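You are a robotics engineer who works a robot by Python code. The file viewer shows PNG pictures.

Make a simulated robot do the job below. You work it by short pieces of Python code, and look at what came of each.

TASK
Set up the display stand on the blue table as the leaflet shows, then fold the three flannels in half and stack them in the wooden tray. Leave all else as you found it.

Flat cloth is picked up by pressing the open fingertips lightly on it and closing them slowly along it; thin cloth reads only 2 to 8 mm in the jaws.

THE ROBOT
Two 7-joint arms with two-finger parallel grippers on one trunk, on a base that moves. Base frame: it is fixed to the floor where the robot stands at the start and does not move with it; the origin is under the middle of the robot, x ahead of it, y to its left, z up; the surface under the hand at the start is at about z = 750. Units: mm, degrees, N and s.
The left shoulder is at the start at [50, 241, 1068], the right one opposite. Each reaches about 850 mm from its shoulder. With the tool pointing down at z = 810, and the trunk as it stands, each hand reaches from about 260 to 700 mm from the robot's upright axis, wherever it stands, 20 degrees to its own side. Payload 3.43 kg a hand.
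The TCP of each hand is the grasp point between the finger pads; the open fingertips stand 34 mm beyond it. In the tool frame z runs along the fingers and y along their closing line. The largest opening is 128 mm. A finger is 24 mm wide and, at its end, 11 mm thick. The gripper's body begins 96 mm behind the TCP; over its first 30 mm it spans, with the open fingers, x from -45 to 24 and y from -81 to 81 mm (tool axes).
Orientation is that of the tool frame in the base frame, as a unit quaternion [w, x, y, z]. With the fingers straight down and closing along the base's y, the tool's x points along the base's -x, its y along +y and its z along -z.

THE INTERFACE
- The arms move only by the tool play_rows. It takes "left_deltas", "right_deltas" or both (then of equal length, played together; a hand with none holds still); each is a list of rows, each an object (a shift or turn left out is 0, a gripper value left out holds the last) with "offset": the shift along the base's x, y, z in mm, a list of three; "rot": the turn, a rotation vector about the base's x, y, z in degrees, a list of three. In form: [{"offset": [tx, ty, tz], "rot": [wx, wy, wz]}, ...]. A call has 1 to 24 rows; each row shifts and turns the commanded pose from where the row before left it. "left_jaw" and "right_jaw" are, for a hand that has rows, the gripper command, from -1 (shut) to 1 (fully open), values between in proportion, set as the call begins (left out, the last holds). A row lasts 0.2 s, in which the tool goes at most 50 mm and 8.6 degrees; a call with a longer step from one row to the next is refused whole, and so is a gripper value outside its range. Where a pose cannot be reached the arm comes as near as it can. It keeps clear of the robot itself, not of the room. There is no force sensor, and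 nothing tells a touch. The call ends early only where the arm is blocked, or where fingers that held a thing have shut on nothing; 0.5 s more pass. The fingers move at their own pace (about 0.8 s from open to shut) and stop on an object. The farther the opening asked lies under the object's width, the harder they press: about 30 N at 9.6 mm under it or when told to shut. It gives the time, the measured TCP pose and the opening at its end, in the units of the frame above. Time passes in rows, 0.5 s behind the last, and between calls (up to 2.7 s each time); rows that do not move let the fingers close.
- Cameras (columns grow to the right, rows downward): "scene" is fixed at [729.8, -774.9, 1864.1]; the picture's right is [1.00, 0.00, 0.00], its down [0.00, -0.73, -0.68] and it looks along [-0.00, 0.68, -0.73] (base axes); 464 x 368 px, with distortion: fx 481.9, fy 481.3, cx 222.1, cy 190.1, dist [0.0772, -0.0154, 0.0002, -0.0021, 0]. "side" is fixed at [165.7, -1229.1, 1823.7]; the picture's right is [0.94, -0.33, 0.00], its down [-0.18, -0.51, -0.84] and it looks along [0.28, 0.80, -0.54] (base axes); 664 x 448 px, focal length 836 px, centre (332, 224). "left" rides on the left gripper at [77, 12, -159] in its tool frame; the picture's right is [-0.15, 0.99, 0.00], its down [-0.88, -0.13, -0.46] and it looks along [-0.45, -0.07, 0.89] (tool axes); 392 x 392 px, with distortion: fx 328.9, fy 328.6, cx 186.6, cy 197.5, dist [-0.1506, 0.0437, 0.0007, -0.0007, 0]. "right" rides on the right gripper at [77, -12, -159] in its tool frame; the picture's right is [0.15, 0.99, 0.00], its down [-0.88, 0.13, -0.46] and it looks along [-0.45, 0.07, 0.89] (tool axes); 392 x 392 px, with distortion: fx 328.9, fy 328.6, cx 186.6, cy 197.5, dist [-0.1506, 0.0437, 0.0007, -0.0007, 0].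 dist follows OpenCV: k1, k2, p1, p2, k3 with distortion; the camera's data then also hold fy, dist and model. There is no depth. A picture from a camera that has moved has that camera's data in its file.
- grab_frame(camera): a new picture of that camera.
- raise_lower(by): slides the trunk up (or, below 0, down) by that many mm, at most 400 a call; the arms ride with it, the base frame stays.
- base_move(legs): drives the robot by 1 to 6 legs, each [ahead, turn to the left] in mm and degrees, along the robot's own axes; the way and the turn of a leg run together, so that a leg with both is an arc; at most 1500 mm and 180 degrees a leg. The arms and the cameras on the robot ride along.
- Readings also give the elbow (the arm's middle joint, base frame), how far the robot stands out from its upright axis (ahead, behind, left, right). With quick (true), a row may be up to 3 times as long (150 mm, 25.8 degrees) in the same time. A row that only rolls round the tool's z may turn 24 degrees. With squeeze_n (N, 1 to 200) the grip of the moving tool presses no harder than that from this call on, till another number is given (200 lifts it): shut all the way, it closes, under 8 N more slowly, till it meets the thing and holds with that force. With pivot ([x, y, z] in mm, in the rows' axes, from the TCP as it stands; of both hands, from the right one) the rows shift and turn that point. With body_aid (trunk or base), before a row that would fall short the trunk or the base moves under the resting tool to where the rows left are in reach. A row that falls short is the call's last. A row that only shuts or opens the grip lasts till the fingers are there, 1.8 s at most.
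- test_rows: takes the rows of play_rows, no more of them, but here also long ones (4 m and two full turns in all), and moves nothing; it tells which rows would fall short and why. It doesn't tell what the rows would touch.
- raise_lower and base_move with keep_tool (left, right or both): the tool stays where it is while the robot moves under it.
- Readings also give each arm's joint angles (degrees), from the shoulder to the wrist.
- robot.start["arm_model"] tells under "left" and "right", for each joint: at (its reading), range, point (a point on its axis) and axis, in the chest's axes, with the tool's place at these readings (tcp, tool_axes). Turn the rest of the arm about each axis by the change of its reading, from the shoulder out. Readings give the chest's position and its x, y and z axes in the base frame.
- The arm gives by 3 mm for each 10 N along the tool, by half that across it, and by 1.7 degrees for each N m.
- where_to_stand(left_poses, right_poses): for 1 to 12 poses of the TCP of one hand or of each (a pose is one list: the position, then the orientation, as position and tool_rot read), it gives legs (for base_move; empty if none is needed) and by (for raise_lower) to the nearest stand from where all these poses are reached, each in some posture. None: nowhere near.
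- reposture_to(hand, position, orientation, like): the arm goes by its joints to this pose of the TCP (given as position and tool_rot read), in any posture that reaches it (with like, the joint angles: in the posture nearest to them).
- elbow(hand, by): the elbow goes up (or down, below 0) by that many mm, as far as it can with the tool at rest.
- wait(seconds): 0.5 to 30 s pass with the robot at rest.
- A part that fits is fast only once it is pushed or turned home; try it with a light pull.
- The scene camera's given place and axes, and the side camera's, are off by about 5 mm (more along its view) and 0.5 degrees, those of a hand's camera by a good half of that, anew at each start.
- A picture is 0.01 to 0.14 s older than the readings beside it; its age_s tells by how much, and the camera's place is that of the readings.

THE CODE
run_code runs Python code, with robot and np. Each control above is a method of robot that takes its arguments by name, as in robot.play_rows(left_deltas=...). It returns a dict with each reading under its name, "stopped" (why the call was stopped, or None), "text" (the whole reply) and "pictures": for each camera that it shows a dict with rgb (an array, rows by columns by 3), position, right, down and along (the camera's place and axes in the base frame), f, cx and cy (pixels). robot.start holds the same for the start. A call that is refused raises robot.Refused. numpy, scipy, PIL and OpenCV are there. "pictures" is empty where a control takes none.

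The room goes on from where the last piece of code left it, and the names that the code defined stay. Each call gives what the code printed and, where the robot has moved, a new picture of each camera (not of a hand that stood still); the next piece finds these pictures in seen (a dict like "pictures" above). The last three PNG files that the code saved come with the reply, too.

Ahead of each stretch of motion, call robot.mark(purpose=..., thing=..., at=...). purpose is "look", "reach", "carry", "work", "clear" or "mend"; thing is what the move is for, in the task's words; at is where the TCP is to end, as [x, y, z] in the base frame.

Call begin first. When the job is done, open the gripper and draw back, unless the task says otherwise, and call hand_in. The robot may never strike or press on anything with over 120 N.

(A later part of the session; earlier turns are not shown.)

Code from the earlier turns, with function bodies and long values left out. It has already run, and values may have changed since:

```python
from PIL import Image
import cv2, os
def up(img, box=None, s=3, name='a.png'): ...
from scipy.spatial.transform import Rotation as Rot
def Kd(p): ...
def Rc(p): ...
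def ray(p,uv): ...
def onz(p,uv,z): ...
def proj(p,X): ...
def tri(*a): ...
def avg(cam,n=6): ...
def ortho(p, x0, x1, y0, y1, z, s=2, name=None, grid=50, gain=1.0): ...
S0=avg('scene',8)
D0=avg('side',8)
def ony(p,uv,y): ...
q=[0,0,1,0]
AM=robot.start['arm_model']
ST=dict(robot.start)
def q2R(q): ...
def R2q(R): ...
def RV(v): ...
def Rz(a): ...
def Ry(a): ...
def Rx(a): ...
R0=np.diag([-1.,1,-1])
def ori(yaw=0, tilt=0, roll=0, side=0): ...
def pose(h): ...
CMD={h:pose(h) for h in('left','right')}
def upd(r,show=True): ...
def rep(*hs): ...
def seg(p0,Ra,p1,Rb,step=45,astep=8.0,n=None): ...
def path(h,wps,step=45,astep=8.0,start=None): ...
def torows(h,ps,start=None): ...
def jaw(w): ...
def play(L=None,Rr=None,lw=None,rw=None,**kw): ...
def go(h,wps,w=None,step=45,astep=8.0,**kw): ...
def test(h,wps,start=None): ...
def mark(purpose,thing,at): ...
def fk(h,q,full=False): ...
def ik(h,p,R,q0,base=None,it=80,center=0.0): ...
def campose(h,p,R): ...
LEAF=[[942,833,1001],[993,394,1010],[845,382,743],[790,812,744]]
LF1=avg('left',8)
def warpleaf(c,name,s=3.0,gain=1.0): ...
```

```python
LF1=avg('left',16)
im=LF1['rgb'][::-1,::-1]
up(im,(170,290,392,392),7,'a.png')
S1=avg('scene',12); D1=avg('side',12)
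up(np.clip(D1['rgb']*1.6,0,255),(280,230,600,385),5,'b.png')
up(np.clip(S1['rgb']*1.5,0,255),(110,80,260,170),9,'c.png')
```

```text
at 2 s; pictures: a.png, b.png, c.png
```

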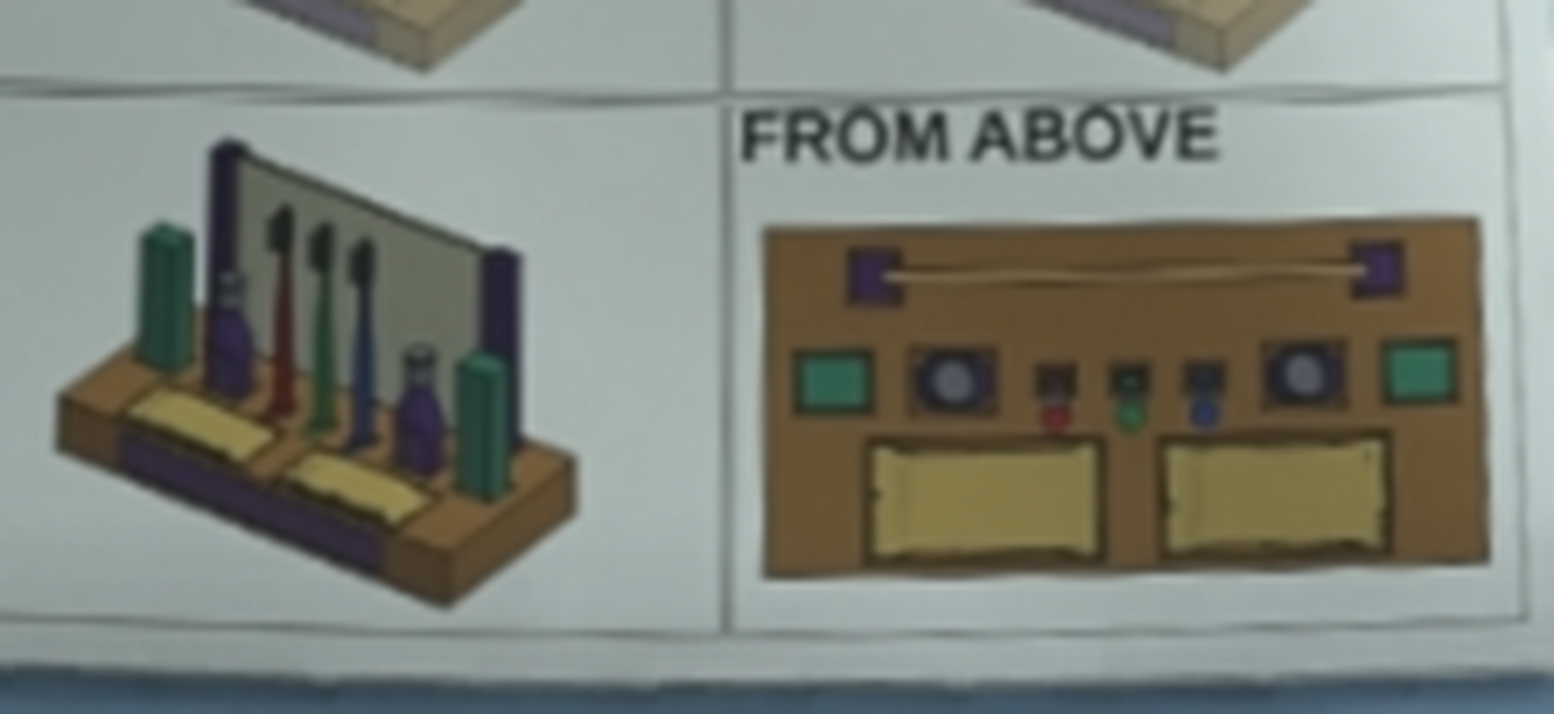

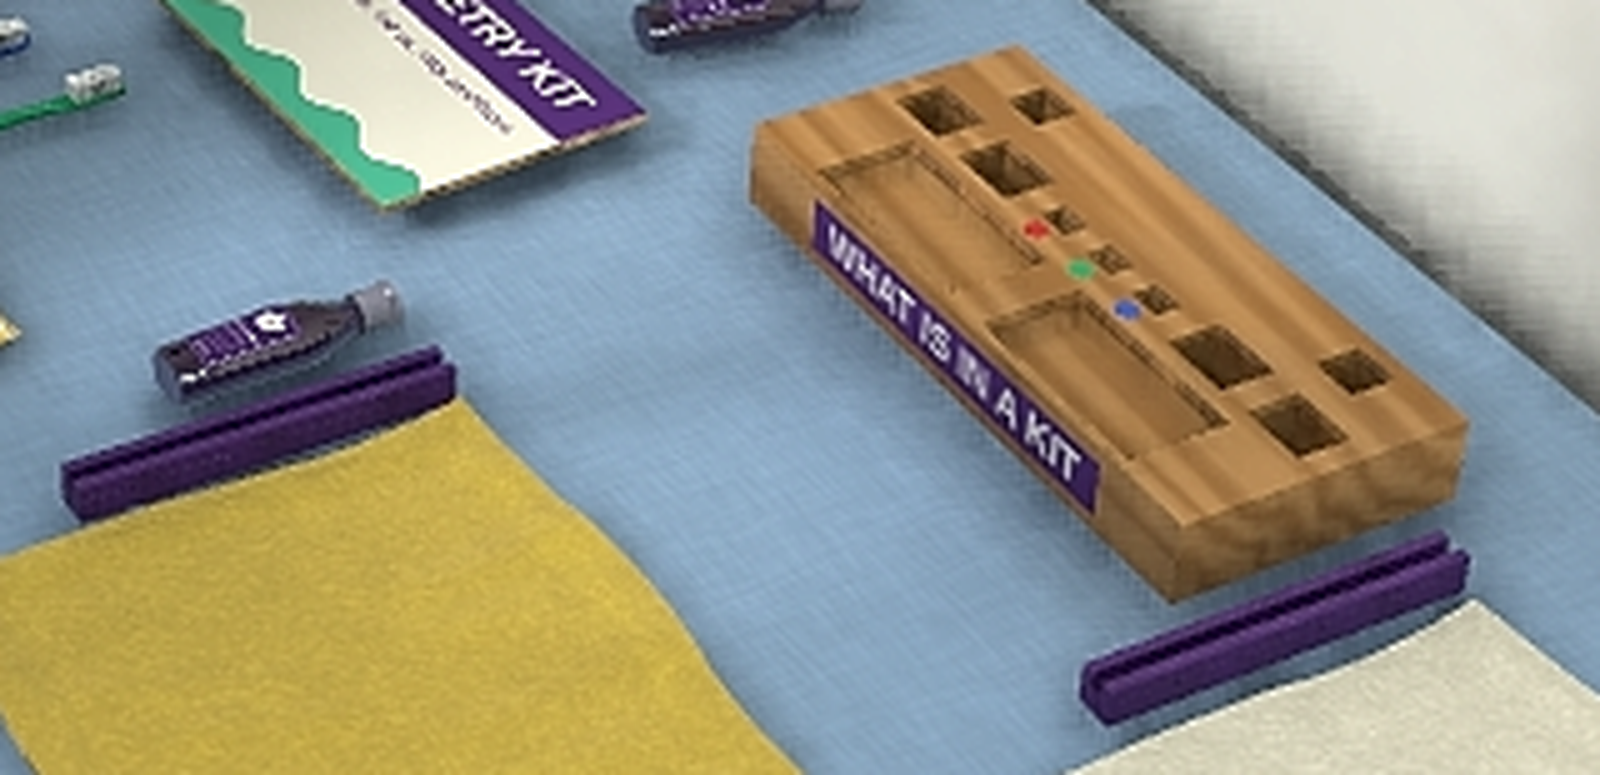

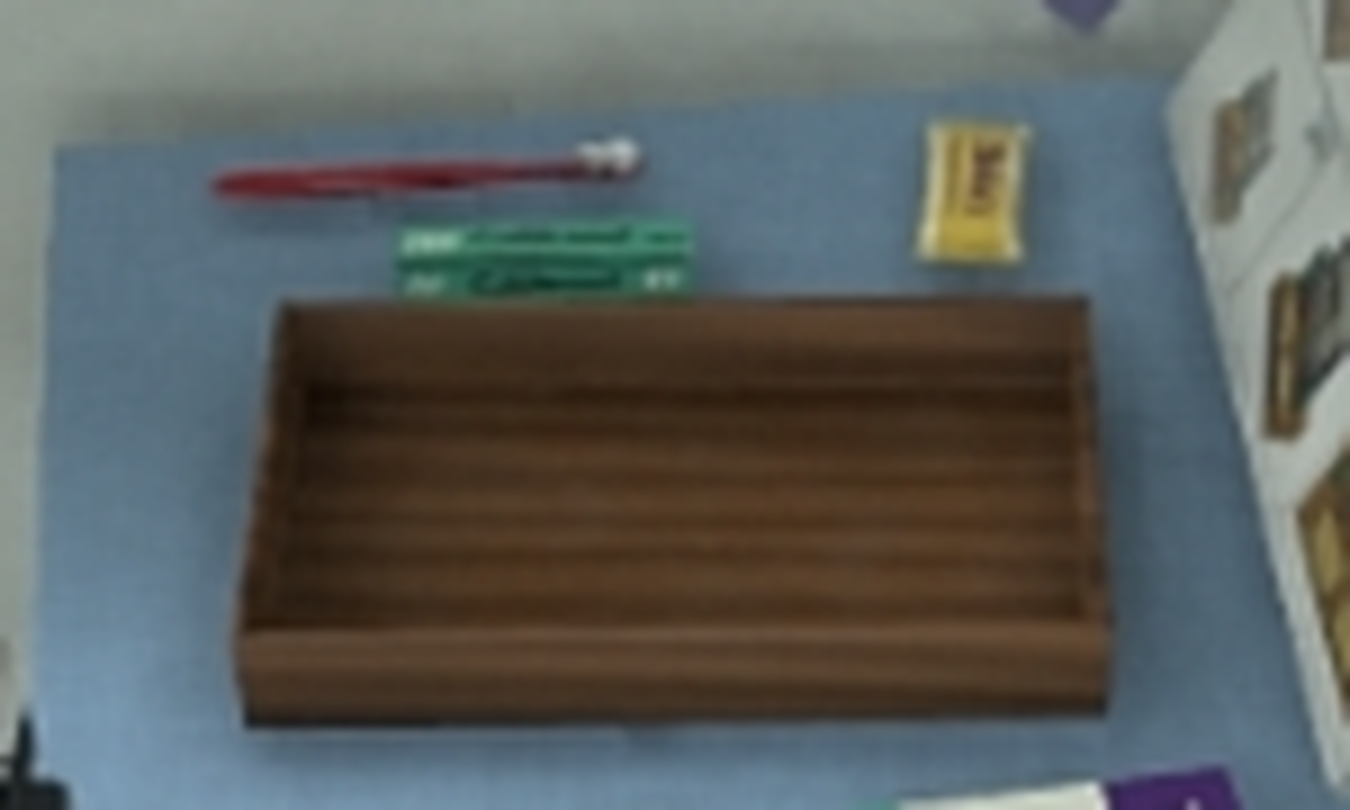

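```python
TH=7.4
def uv_(p): return (Rz(-TH)@np.array([p[0],p[1],0]))[:2]
def xy(u,v,z=0): return Rz(TH)@np.array([u,v,z],float)
def legs2pose(legs,b=None):
    x,y,h=b or ST['robot x, y, heading']
    for a,t in legs:
        if abs(t)<1e-6: x+=a*np.cos(np.radians(h)); y+=a*np.sin(np.radians(h))
        else:
            r=a/np.radians(t); x+=r*(np.sin(np.radians(h+t))-np.sin(np.radians(h))); y-=r*(np.cos(np.radians(h+t))-np.cos(np.radians(h))); h+=t
    return x,y,h
def wts(L=None,R_=None):
    a={}
    if L: a['left_poses']=[[float(x) for x in p]+R2q(R) for p,R in L]
    if R_: a['right_poses']=[[float(x) for x in p]+R2q(R) for p,R in R_]
    r=robot.where_to_stand(**a)
    if r.get('legs') is None: print(r['text']); return
    b=legs2pose(r['legs']); print(np.round(b),'uv',uv_(b).round(),'by',r['by'])
for u in (950,1000,1030,1060,1100,1150):
    print(u,end=' '); wts(L=[(xy(u,-100,800),ori(TH))])
for u in (800,830,860,890,920):
    print(u,end=' '); wts(L=[(xy(u,100,800),ori(TH))],R_=[(xy(u,-380,800),ori(TH))])
up(np.clip(S1['rgb']*1.8,0,255),(0,200,150,368),6,'c.png')
```

```text
950 [ 227. -153.  -60.] uv [ 206. -181.] by -200.0
1000 [ 227. -153.  -60.] uv [ 206. -181.] by -200.0
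1030 legs: None
by: None
1060 legs: None
by: None
1100 legs: None
by: None
1150 legs: None
by: None
800 [228.  -3.  -0.] uv [225. -32.] by 0.0
830 legs: None
by: None
860 legs: None
by: None
890 legs: None
by: None
920 legs: None
by: None
at 2 s; pictures: scene, side, c.png
```

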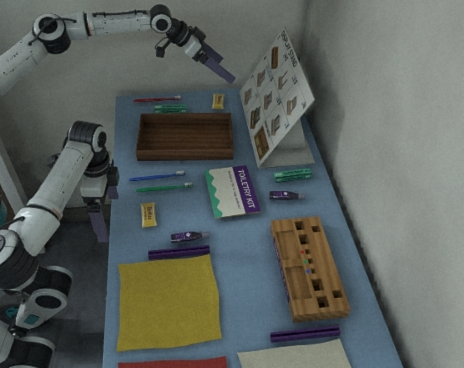

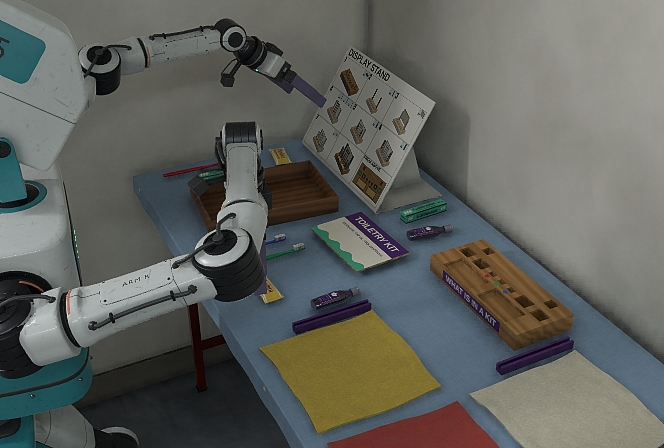

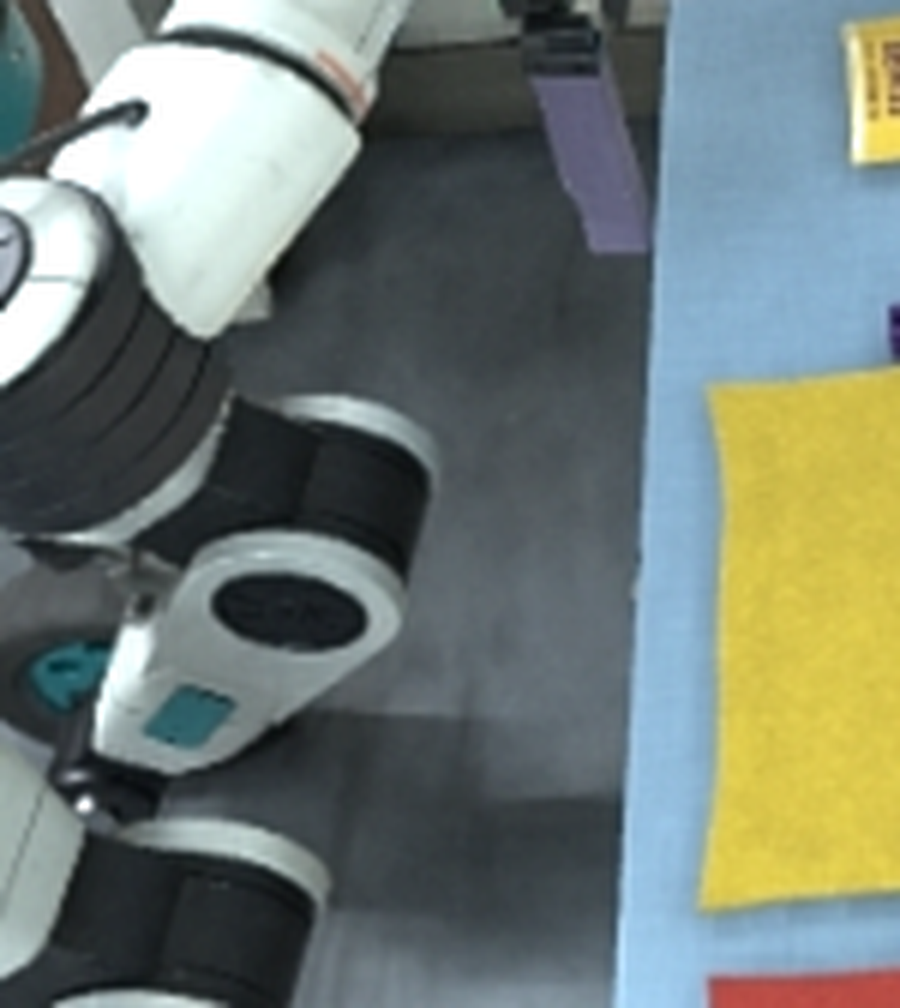

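```python
pl=path('left',[([640,380,910],ori(9,55,-5)),([590,262,840],ori(8,62,0))])
pr=path('right',[([400,-330,1000],ori(0,10,0),45,len(pl))])
print(robot.test_rows(left_deltas=torows('left',pl),right_deltas=torows('right',pr))['text'])
R0pic=avg('right',8)
mark('reach','display stand post',[590,262,840])
r=play(pl,pr,lw=None); rep()
L2=avg('left',10); R2=avg('right',8)
up(np.clip(L2['rgb'][::-1,::-1]*1.2,0,255),(0,110,392,392),4,'a.png')
up(np.clip(R0pic['rgb'][::-1,::-1]*1.3,0,255),(150,100,260,230),8,'b.png')
```

```text
every row is in reach
left [589.3 261.8 839.5] err [-0.7 -0.2 -0.5] [-0.  -0.2 -0.1] w 128.1 q [-67. 140.  36. 117.  13. -62. 125.] elb [280.0, 433.0, 1149.0]
right [ 399.1 -330.4 1000.6] err [-0.9 -0.4  0.6] [ 0.3 -0.1  0.3] w 128.1 q [ 110.   71.  -80.  115.  -78.  105. -134.] elb [163.0, -527.0, 1112.0]
t 4.7 base [2.6, -2.4, -0.1] chest [-0.1, 0.2, 1067.5]
at 5 s; pictures: scene, right, left, side, a.png, b.png
```

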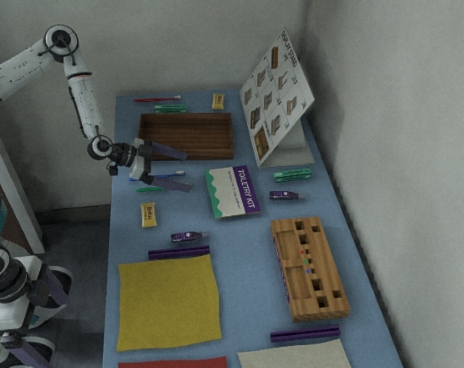

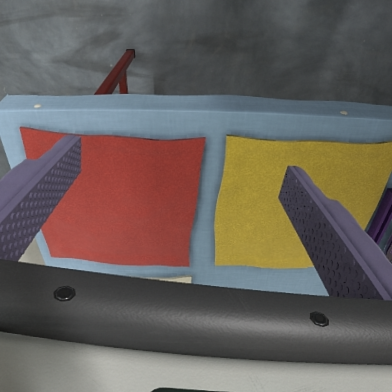

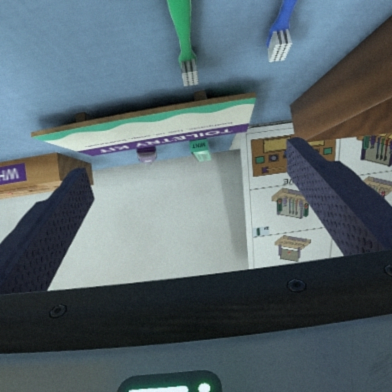

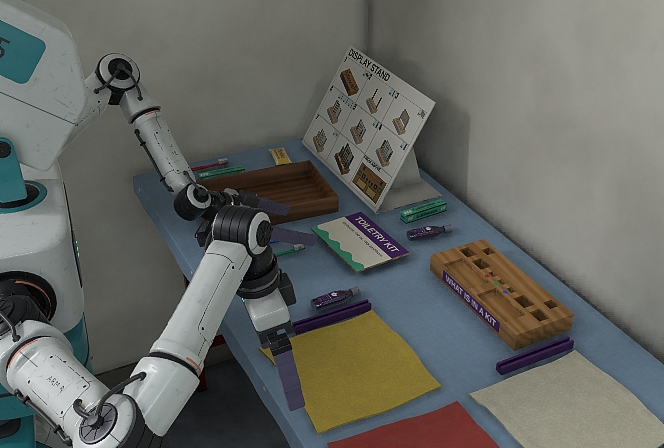

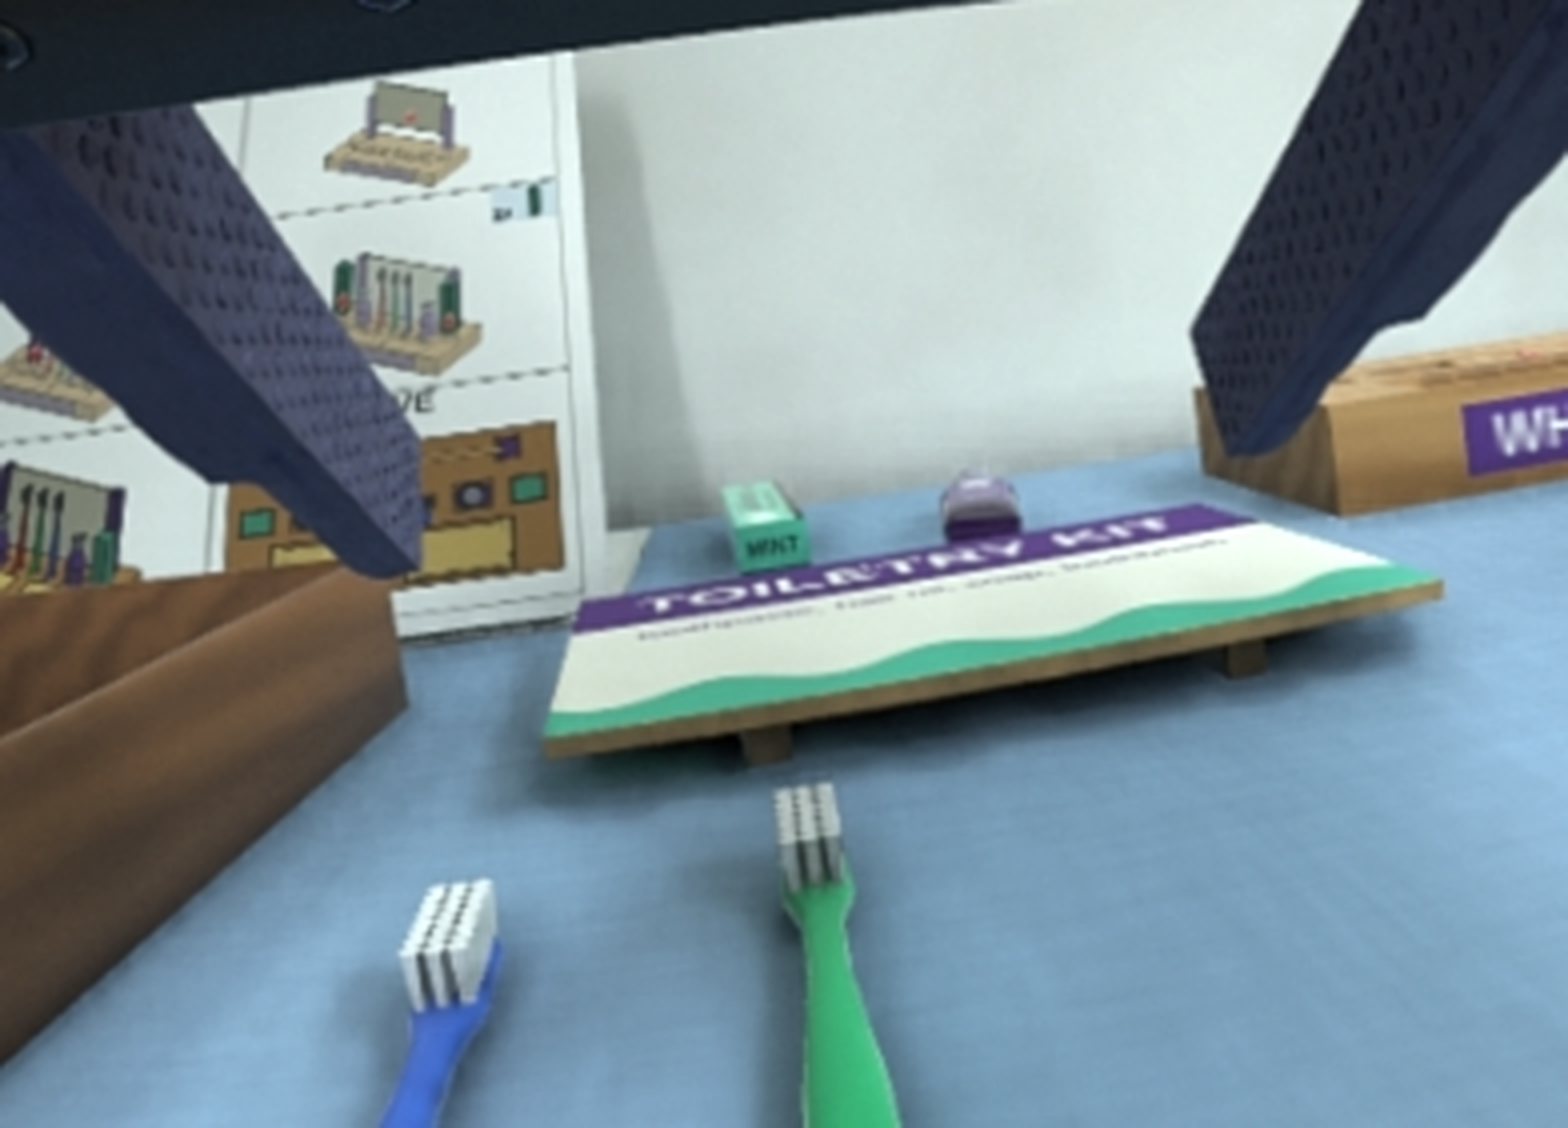

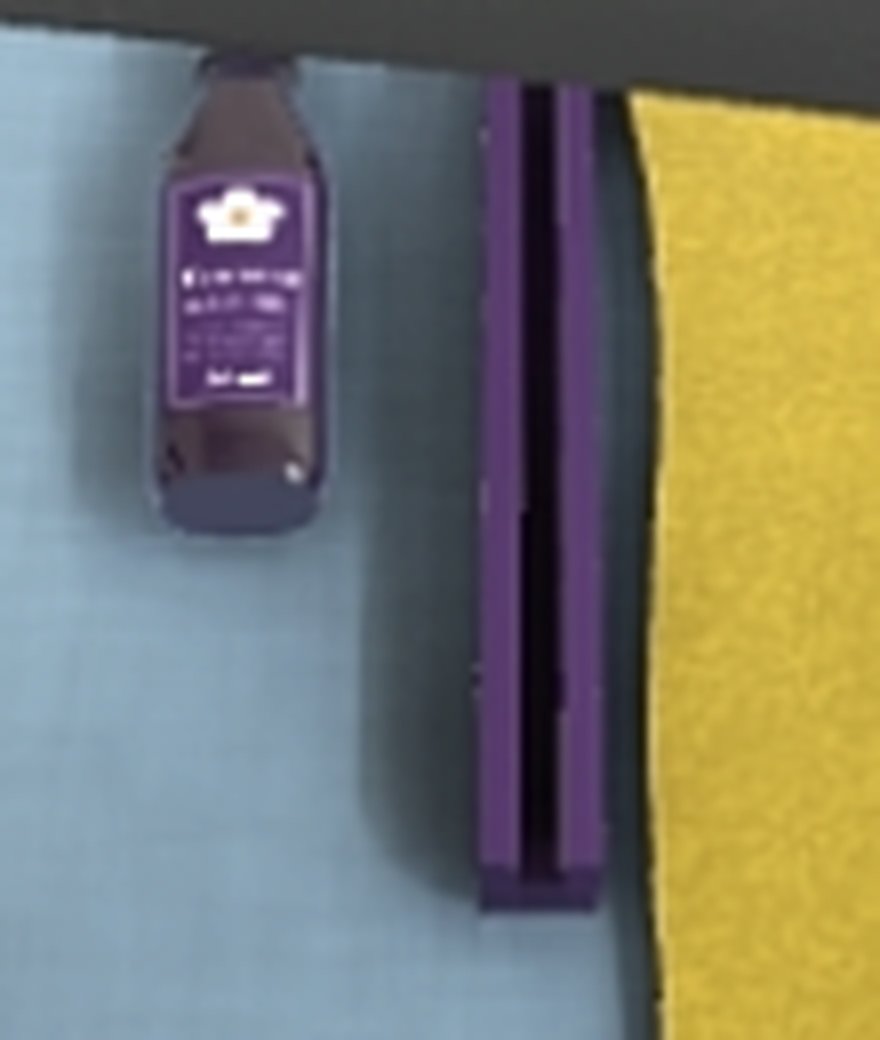

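```python
PICS={'S':S1,'D':D1,'LF1':LF1,'L2':L2,'R0':R0pic,'R2':R2,'L0':robot.start['pictures']['left']}
def tool2base(h,X):
    p,R=pose(h); return np.atleast_2d(X)@R.T+p
tips=np.array([[12,-64,34],[-12,-64,34],[12,64,34],[-12,64,34.]])
print(proj(L2,tool2base('left',tips)).round(1)); print(proj(R2,tool2base('right',tips)).round(1))
for h,c in(('left',L2),('right',R2)):
    p,R=pose(h); print(h,R.T@(c['position']-p),(R.T@Rc(c)).round(4))
def zoom(c,boxes,s=8,name='z.png',gain=1.3,pts=None,cols=None,tick=10,gam=1.0):
    # crops with pixel ticks; pixel centres are integers
    tiles=[]
    cs=c if isinstance(c,list) else [c]*len(boxes)
    for k,(cc,b) in enumerate(zip(cs,boxes)):
        x0,y0,x1,y1=[int(v) for v in b]
        M=np.array([[s,0,-x0*s],[0,s,-y0*s]],float)
        im=cv2.warpAffine(cc['rgb'],M,(int((x1-x0)*s),int((y1-y0)*s)),flags=cv2.INTER_CUBIC)
        im=np.clip(255*(im/255.*gain)**gam,0,255).astype(np.uint8).copy()
        for x in range(int(np.ceil(x0/tick)*tick),x1,tick):
            cv2.line(im,(int((x-x0)*s),0),(int((x-x0)*s),8),(255,255,0),1); cv2.putText(im,str(x),(int((x-x0)*s)+2,19),0,0.4,(255,255,0),1)
            for y in range(int(np.ceil(y0/tick)*tick),y1,tick): cv2.circle(im,(int((x-x0)*s),int((y-y0)*s)),1,(255,255,0),-1)
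        for y in range(int(np.ceil(y0/tick)*tick),y1,tick):
            cv2.line(im,(0,int((y-y0)*s)),(8,int((y-y0)*s)),(255,255,0),1); cv2.putText(im,str(y),(10,int((y-y0)*s)+4),0,0.4,(255,255,0),1)
        pp=pts[k] if isinstance(pts,list) else pts
        if pp is not None:
            for u,v in pp: cv2.drawMarker(im,(int(round((u-x0)*s)),int(round((v-y0)*s))),(255,0,0),cv2.MARKER_CROSS,9,1)
        tiles.append(im)
    cols=cols or len(tiles); H=max(t.shape[0] for t in tiles)+4; W=max(t.shape[1] for t in tiles)+4
    out=np.zeros((H*int(np.ceil(len(tiles)/cols)),W*cols,3),np.uint8)
    for i,t in enumerate(tiles): out[(i//cols)*H:(i//cols)*H+t.shape[0],(i%cols)*W:(i%cols)*W+t.shape[1]]=t
    Image.fromarray(out).save(name)
pl_=proj(L2,tool2base('left',tips)); pr_=proj(R2,tool2base('right',tips))
zoom([LF1,LF1,R0pic,R0pic],[(55,155,115,215),(270,125,330,185),(45,125,105,185),(265,155,325,215)],10,'a.png',1.6,[pl_,pl_,pr_,pr_],cols=2)
```

```text
[[ 84.5 164.9]
 [ 94.4 198. ]
 [287.2 136.5]
 [287.8 172.2]]
[[ 86.3 136.6]
 [ 85.6 172.3]
 [288.5 165.1]
 [278.6 198.1]]
left [  77.24796992   11.17123224 -158.84006017] [[-1.458e-01 -8.802e-01 -4.516e-01]
 [ 9.893e-01 -1.300e-01 -6.610e-02]
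 [-6.000e-04 -4.563e-01  8.897e-01]]
right [  77.30357391  -11.1242208  -159.38964575] [[ 0.1457 -0.8808 -0.4506]
 [ 0.9893  0.1303  0.0652]
 [ 0.0012 -0.4553  0.8903]]
at 5 s; pictures: a.png
```

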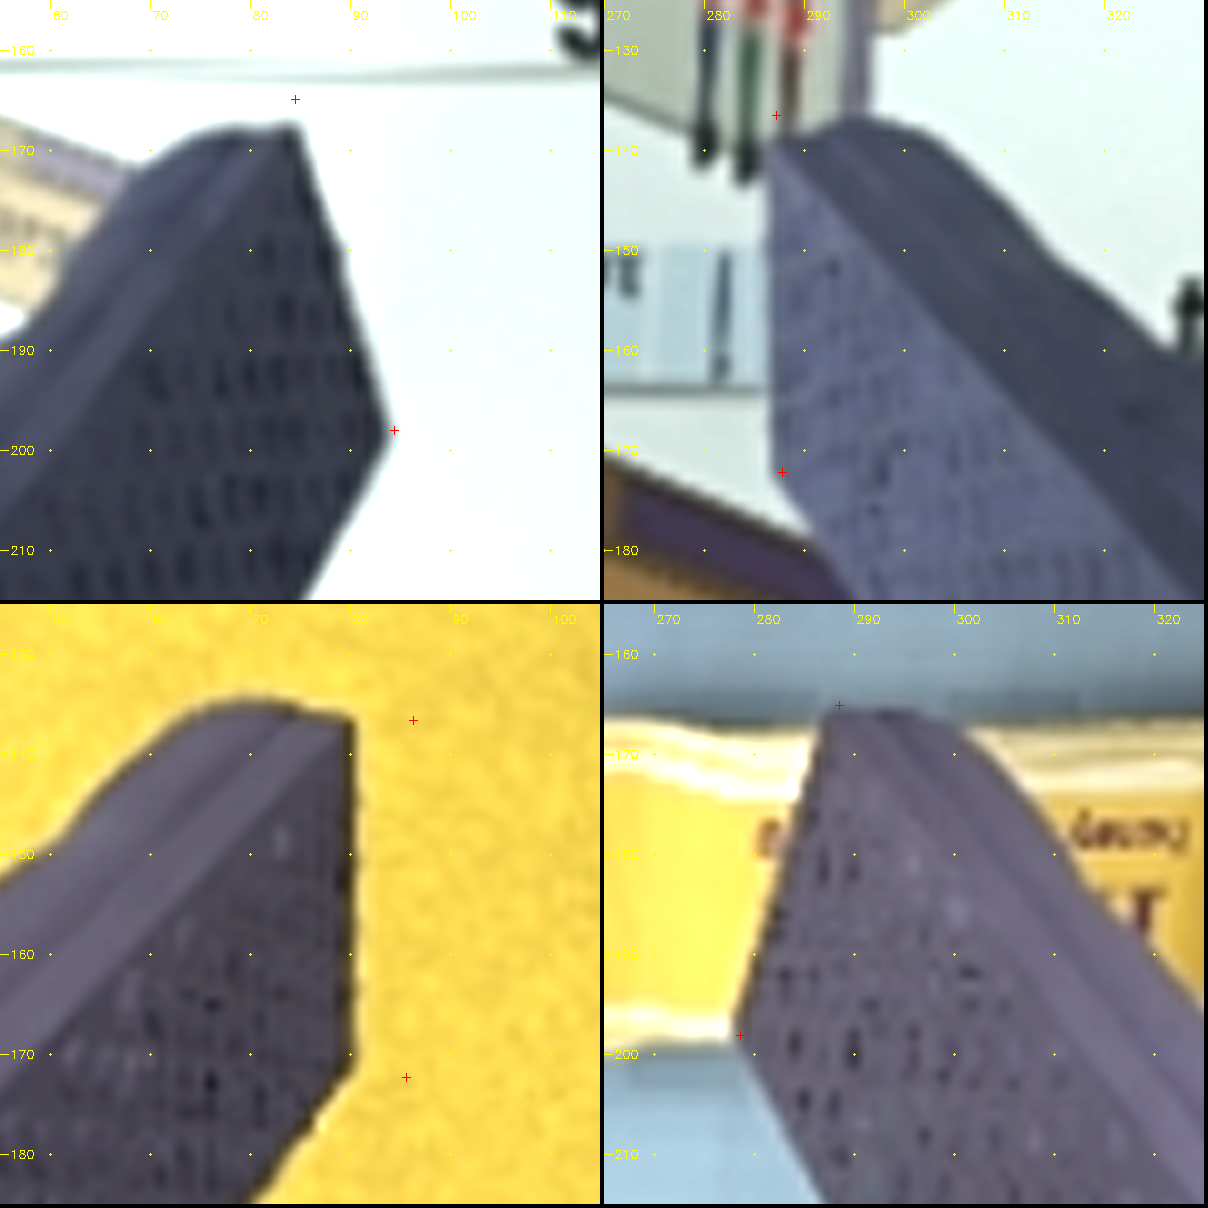

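```python
zoom(S1,[(195,155,360,330)],7,'a.png',1.5)
zoom(D1,[(300,200,590,380)],5,'b.png',1.6)
zoom(L2,[(20,20,320,200)],5,'c.png',1.2)
```

```text
at 5 s; pictures: a.png, b.png, c.png
```

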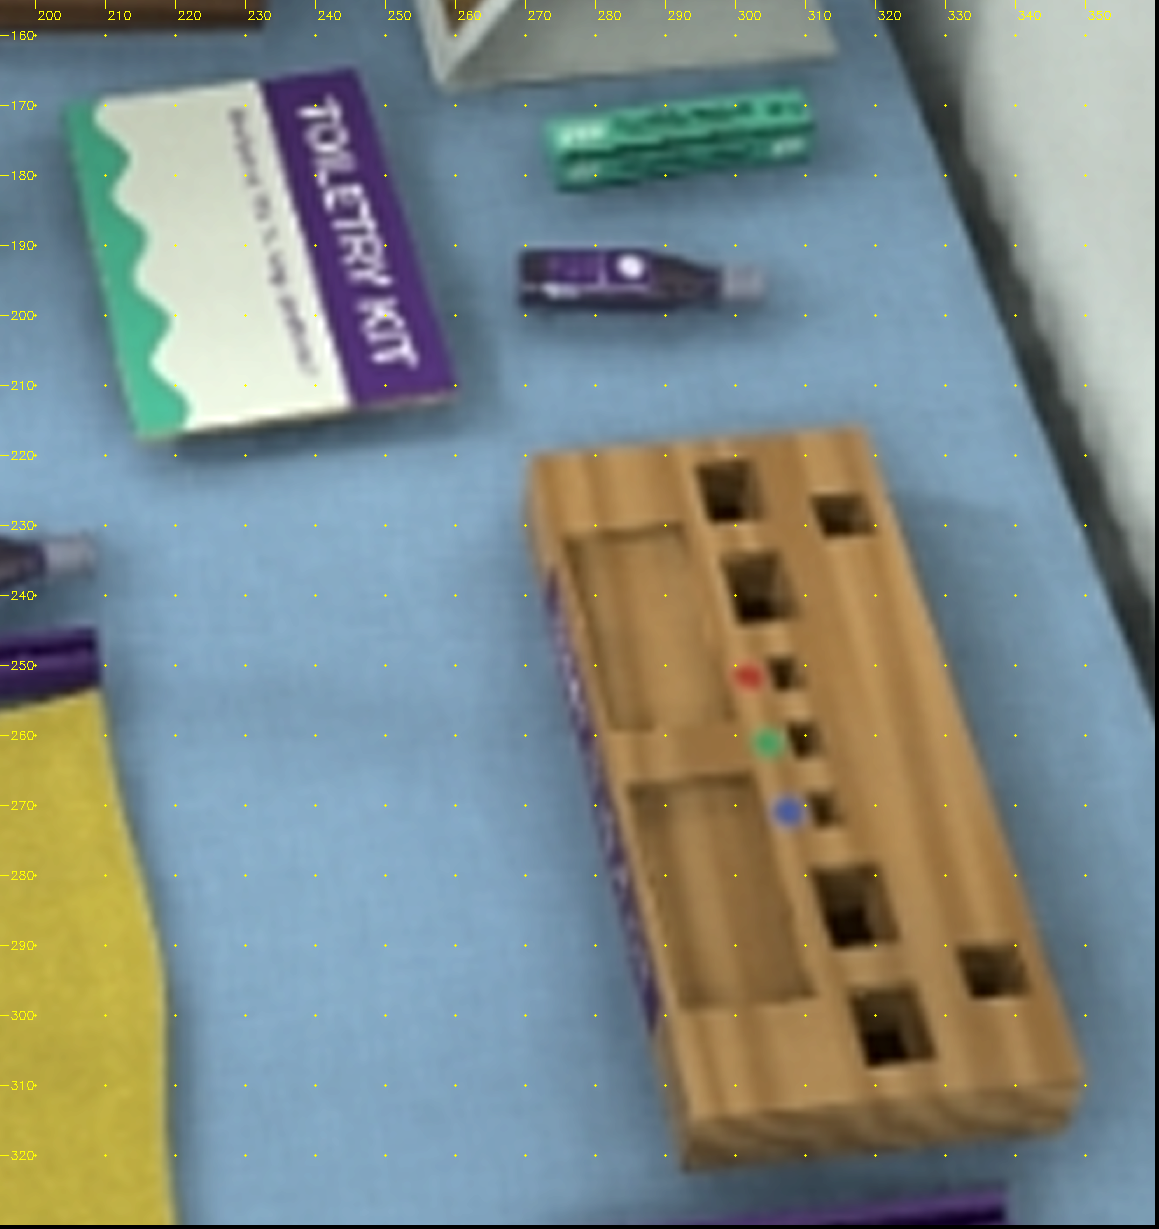

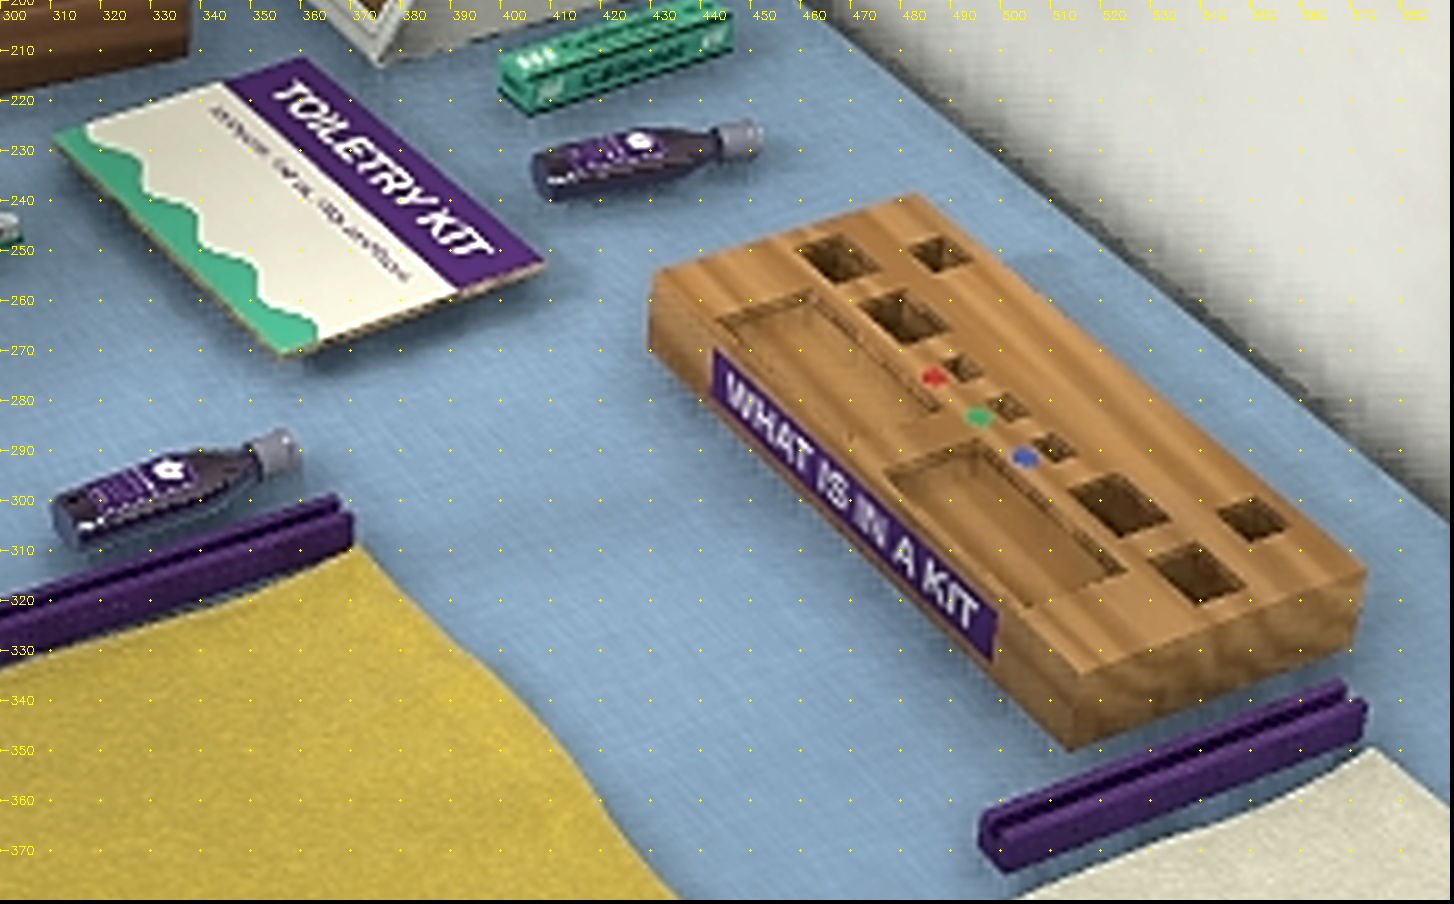

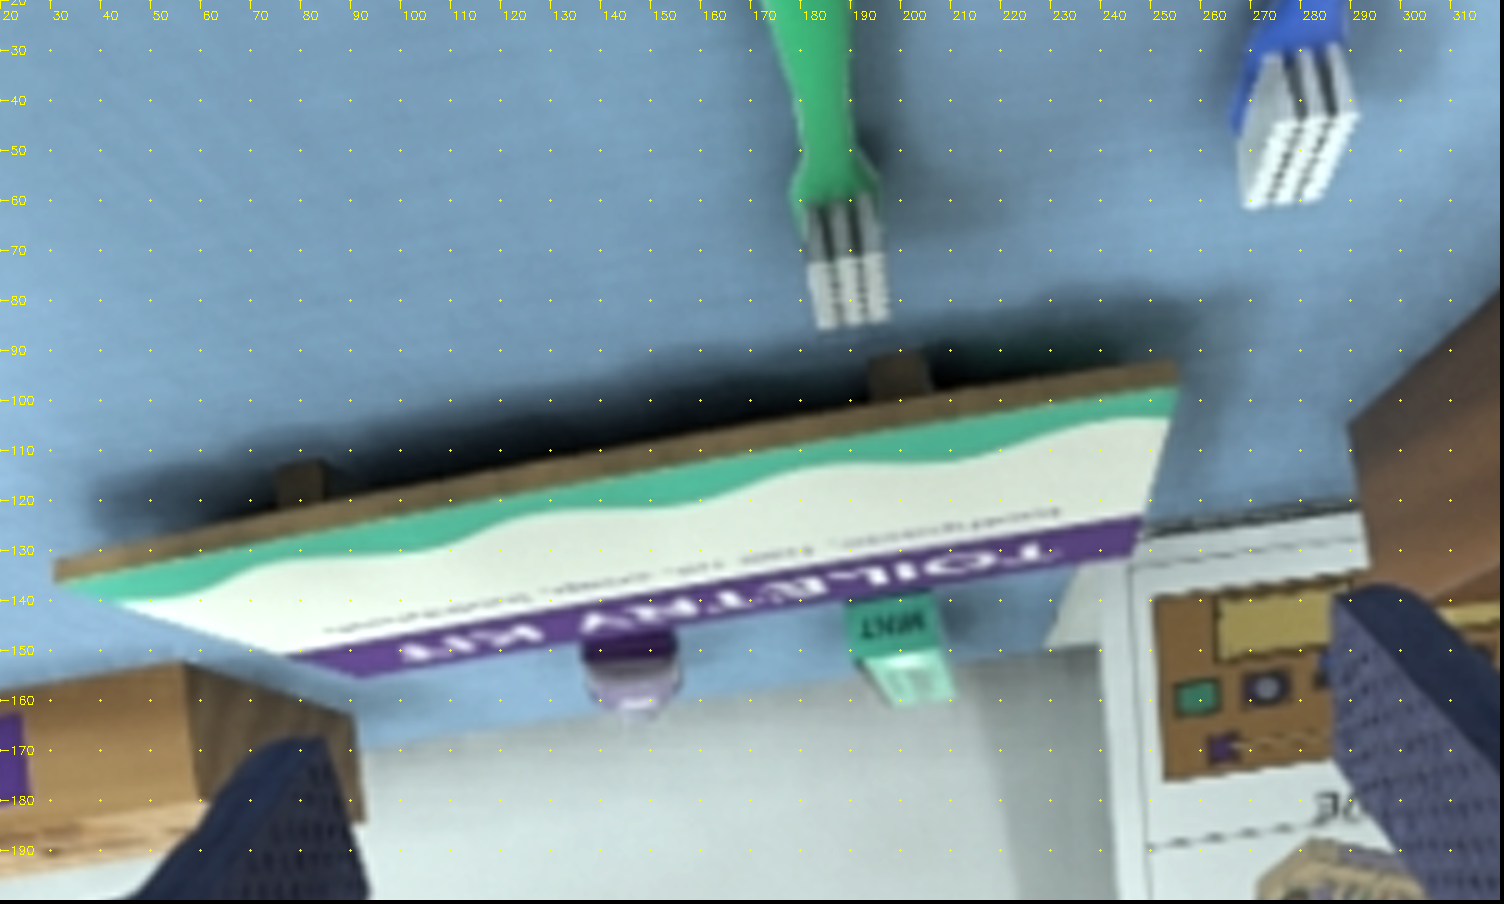

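```python
zoom([S1,S1],[(110,100,245,230),(110,225,245,368)],6,'a.png',1.5)
zoom([D1,D1],[(185,140,345,290),(250,280,450,448)],4,'b.png',1.6)
zoom([R0pic,R2,PICS['L0']],[(140,95,350,290),(190,120,392,290),(80,110,290,300)],3.5,'c.png',1.2,cols=2)
```

```text
at 5 s; pictures: a.png, b.png, c.png
```

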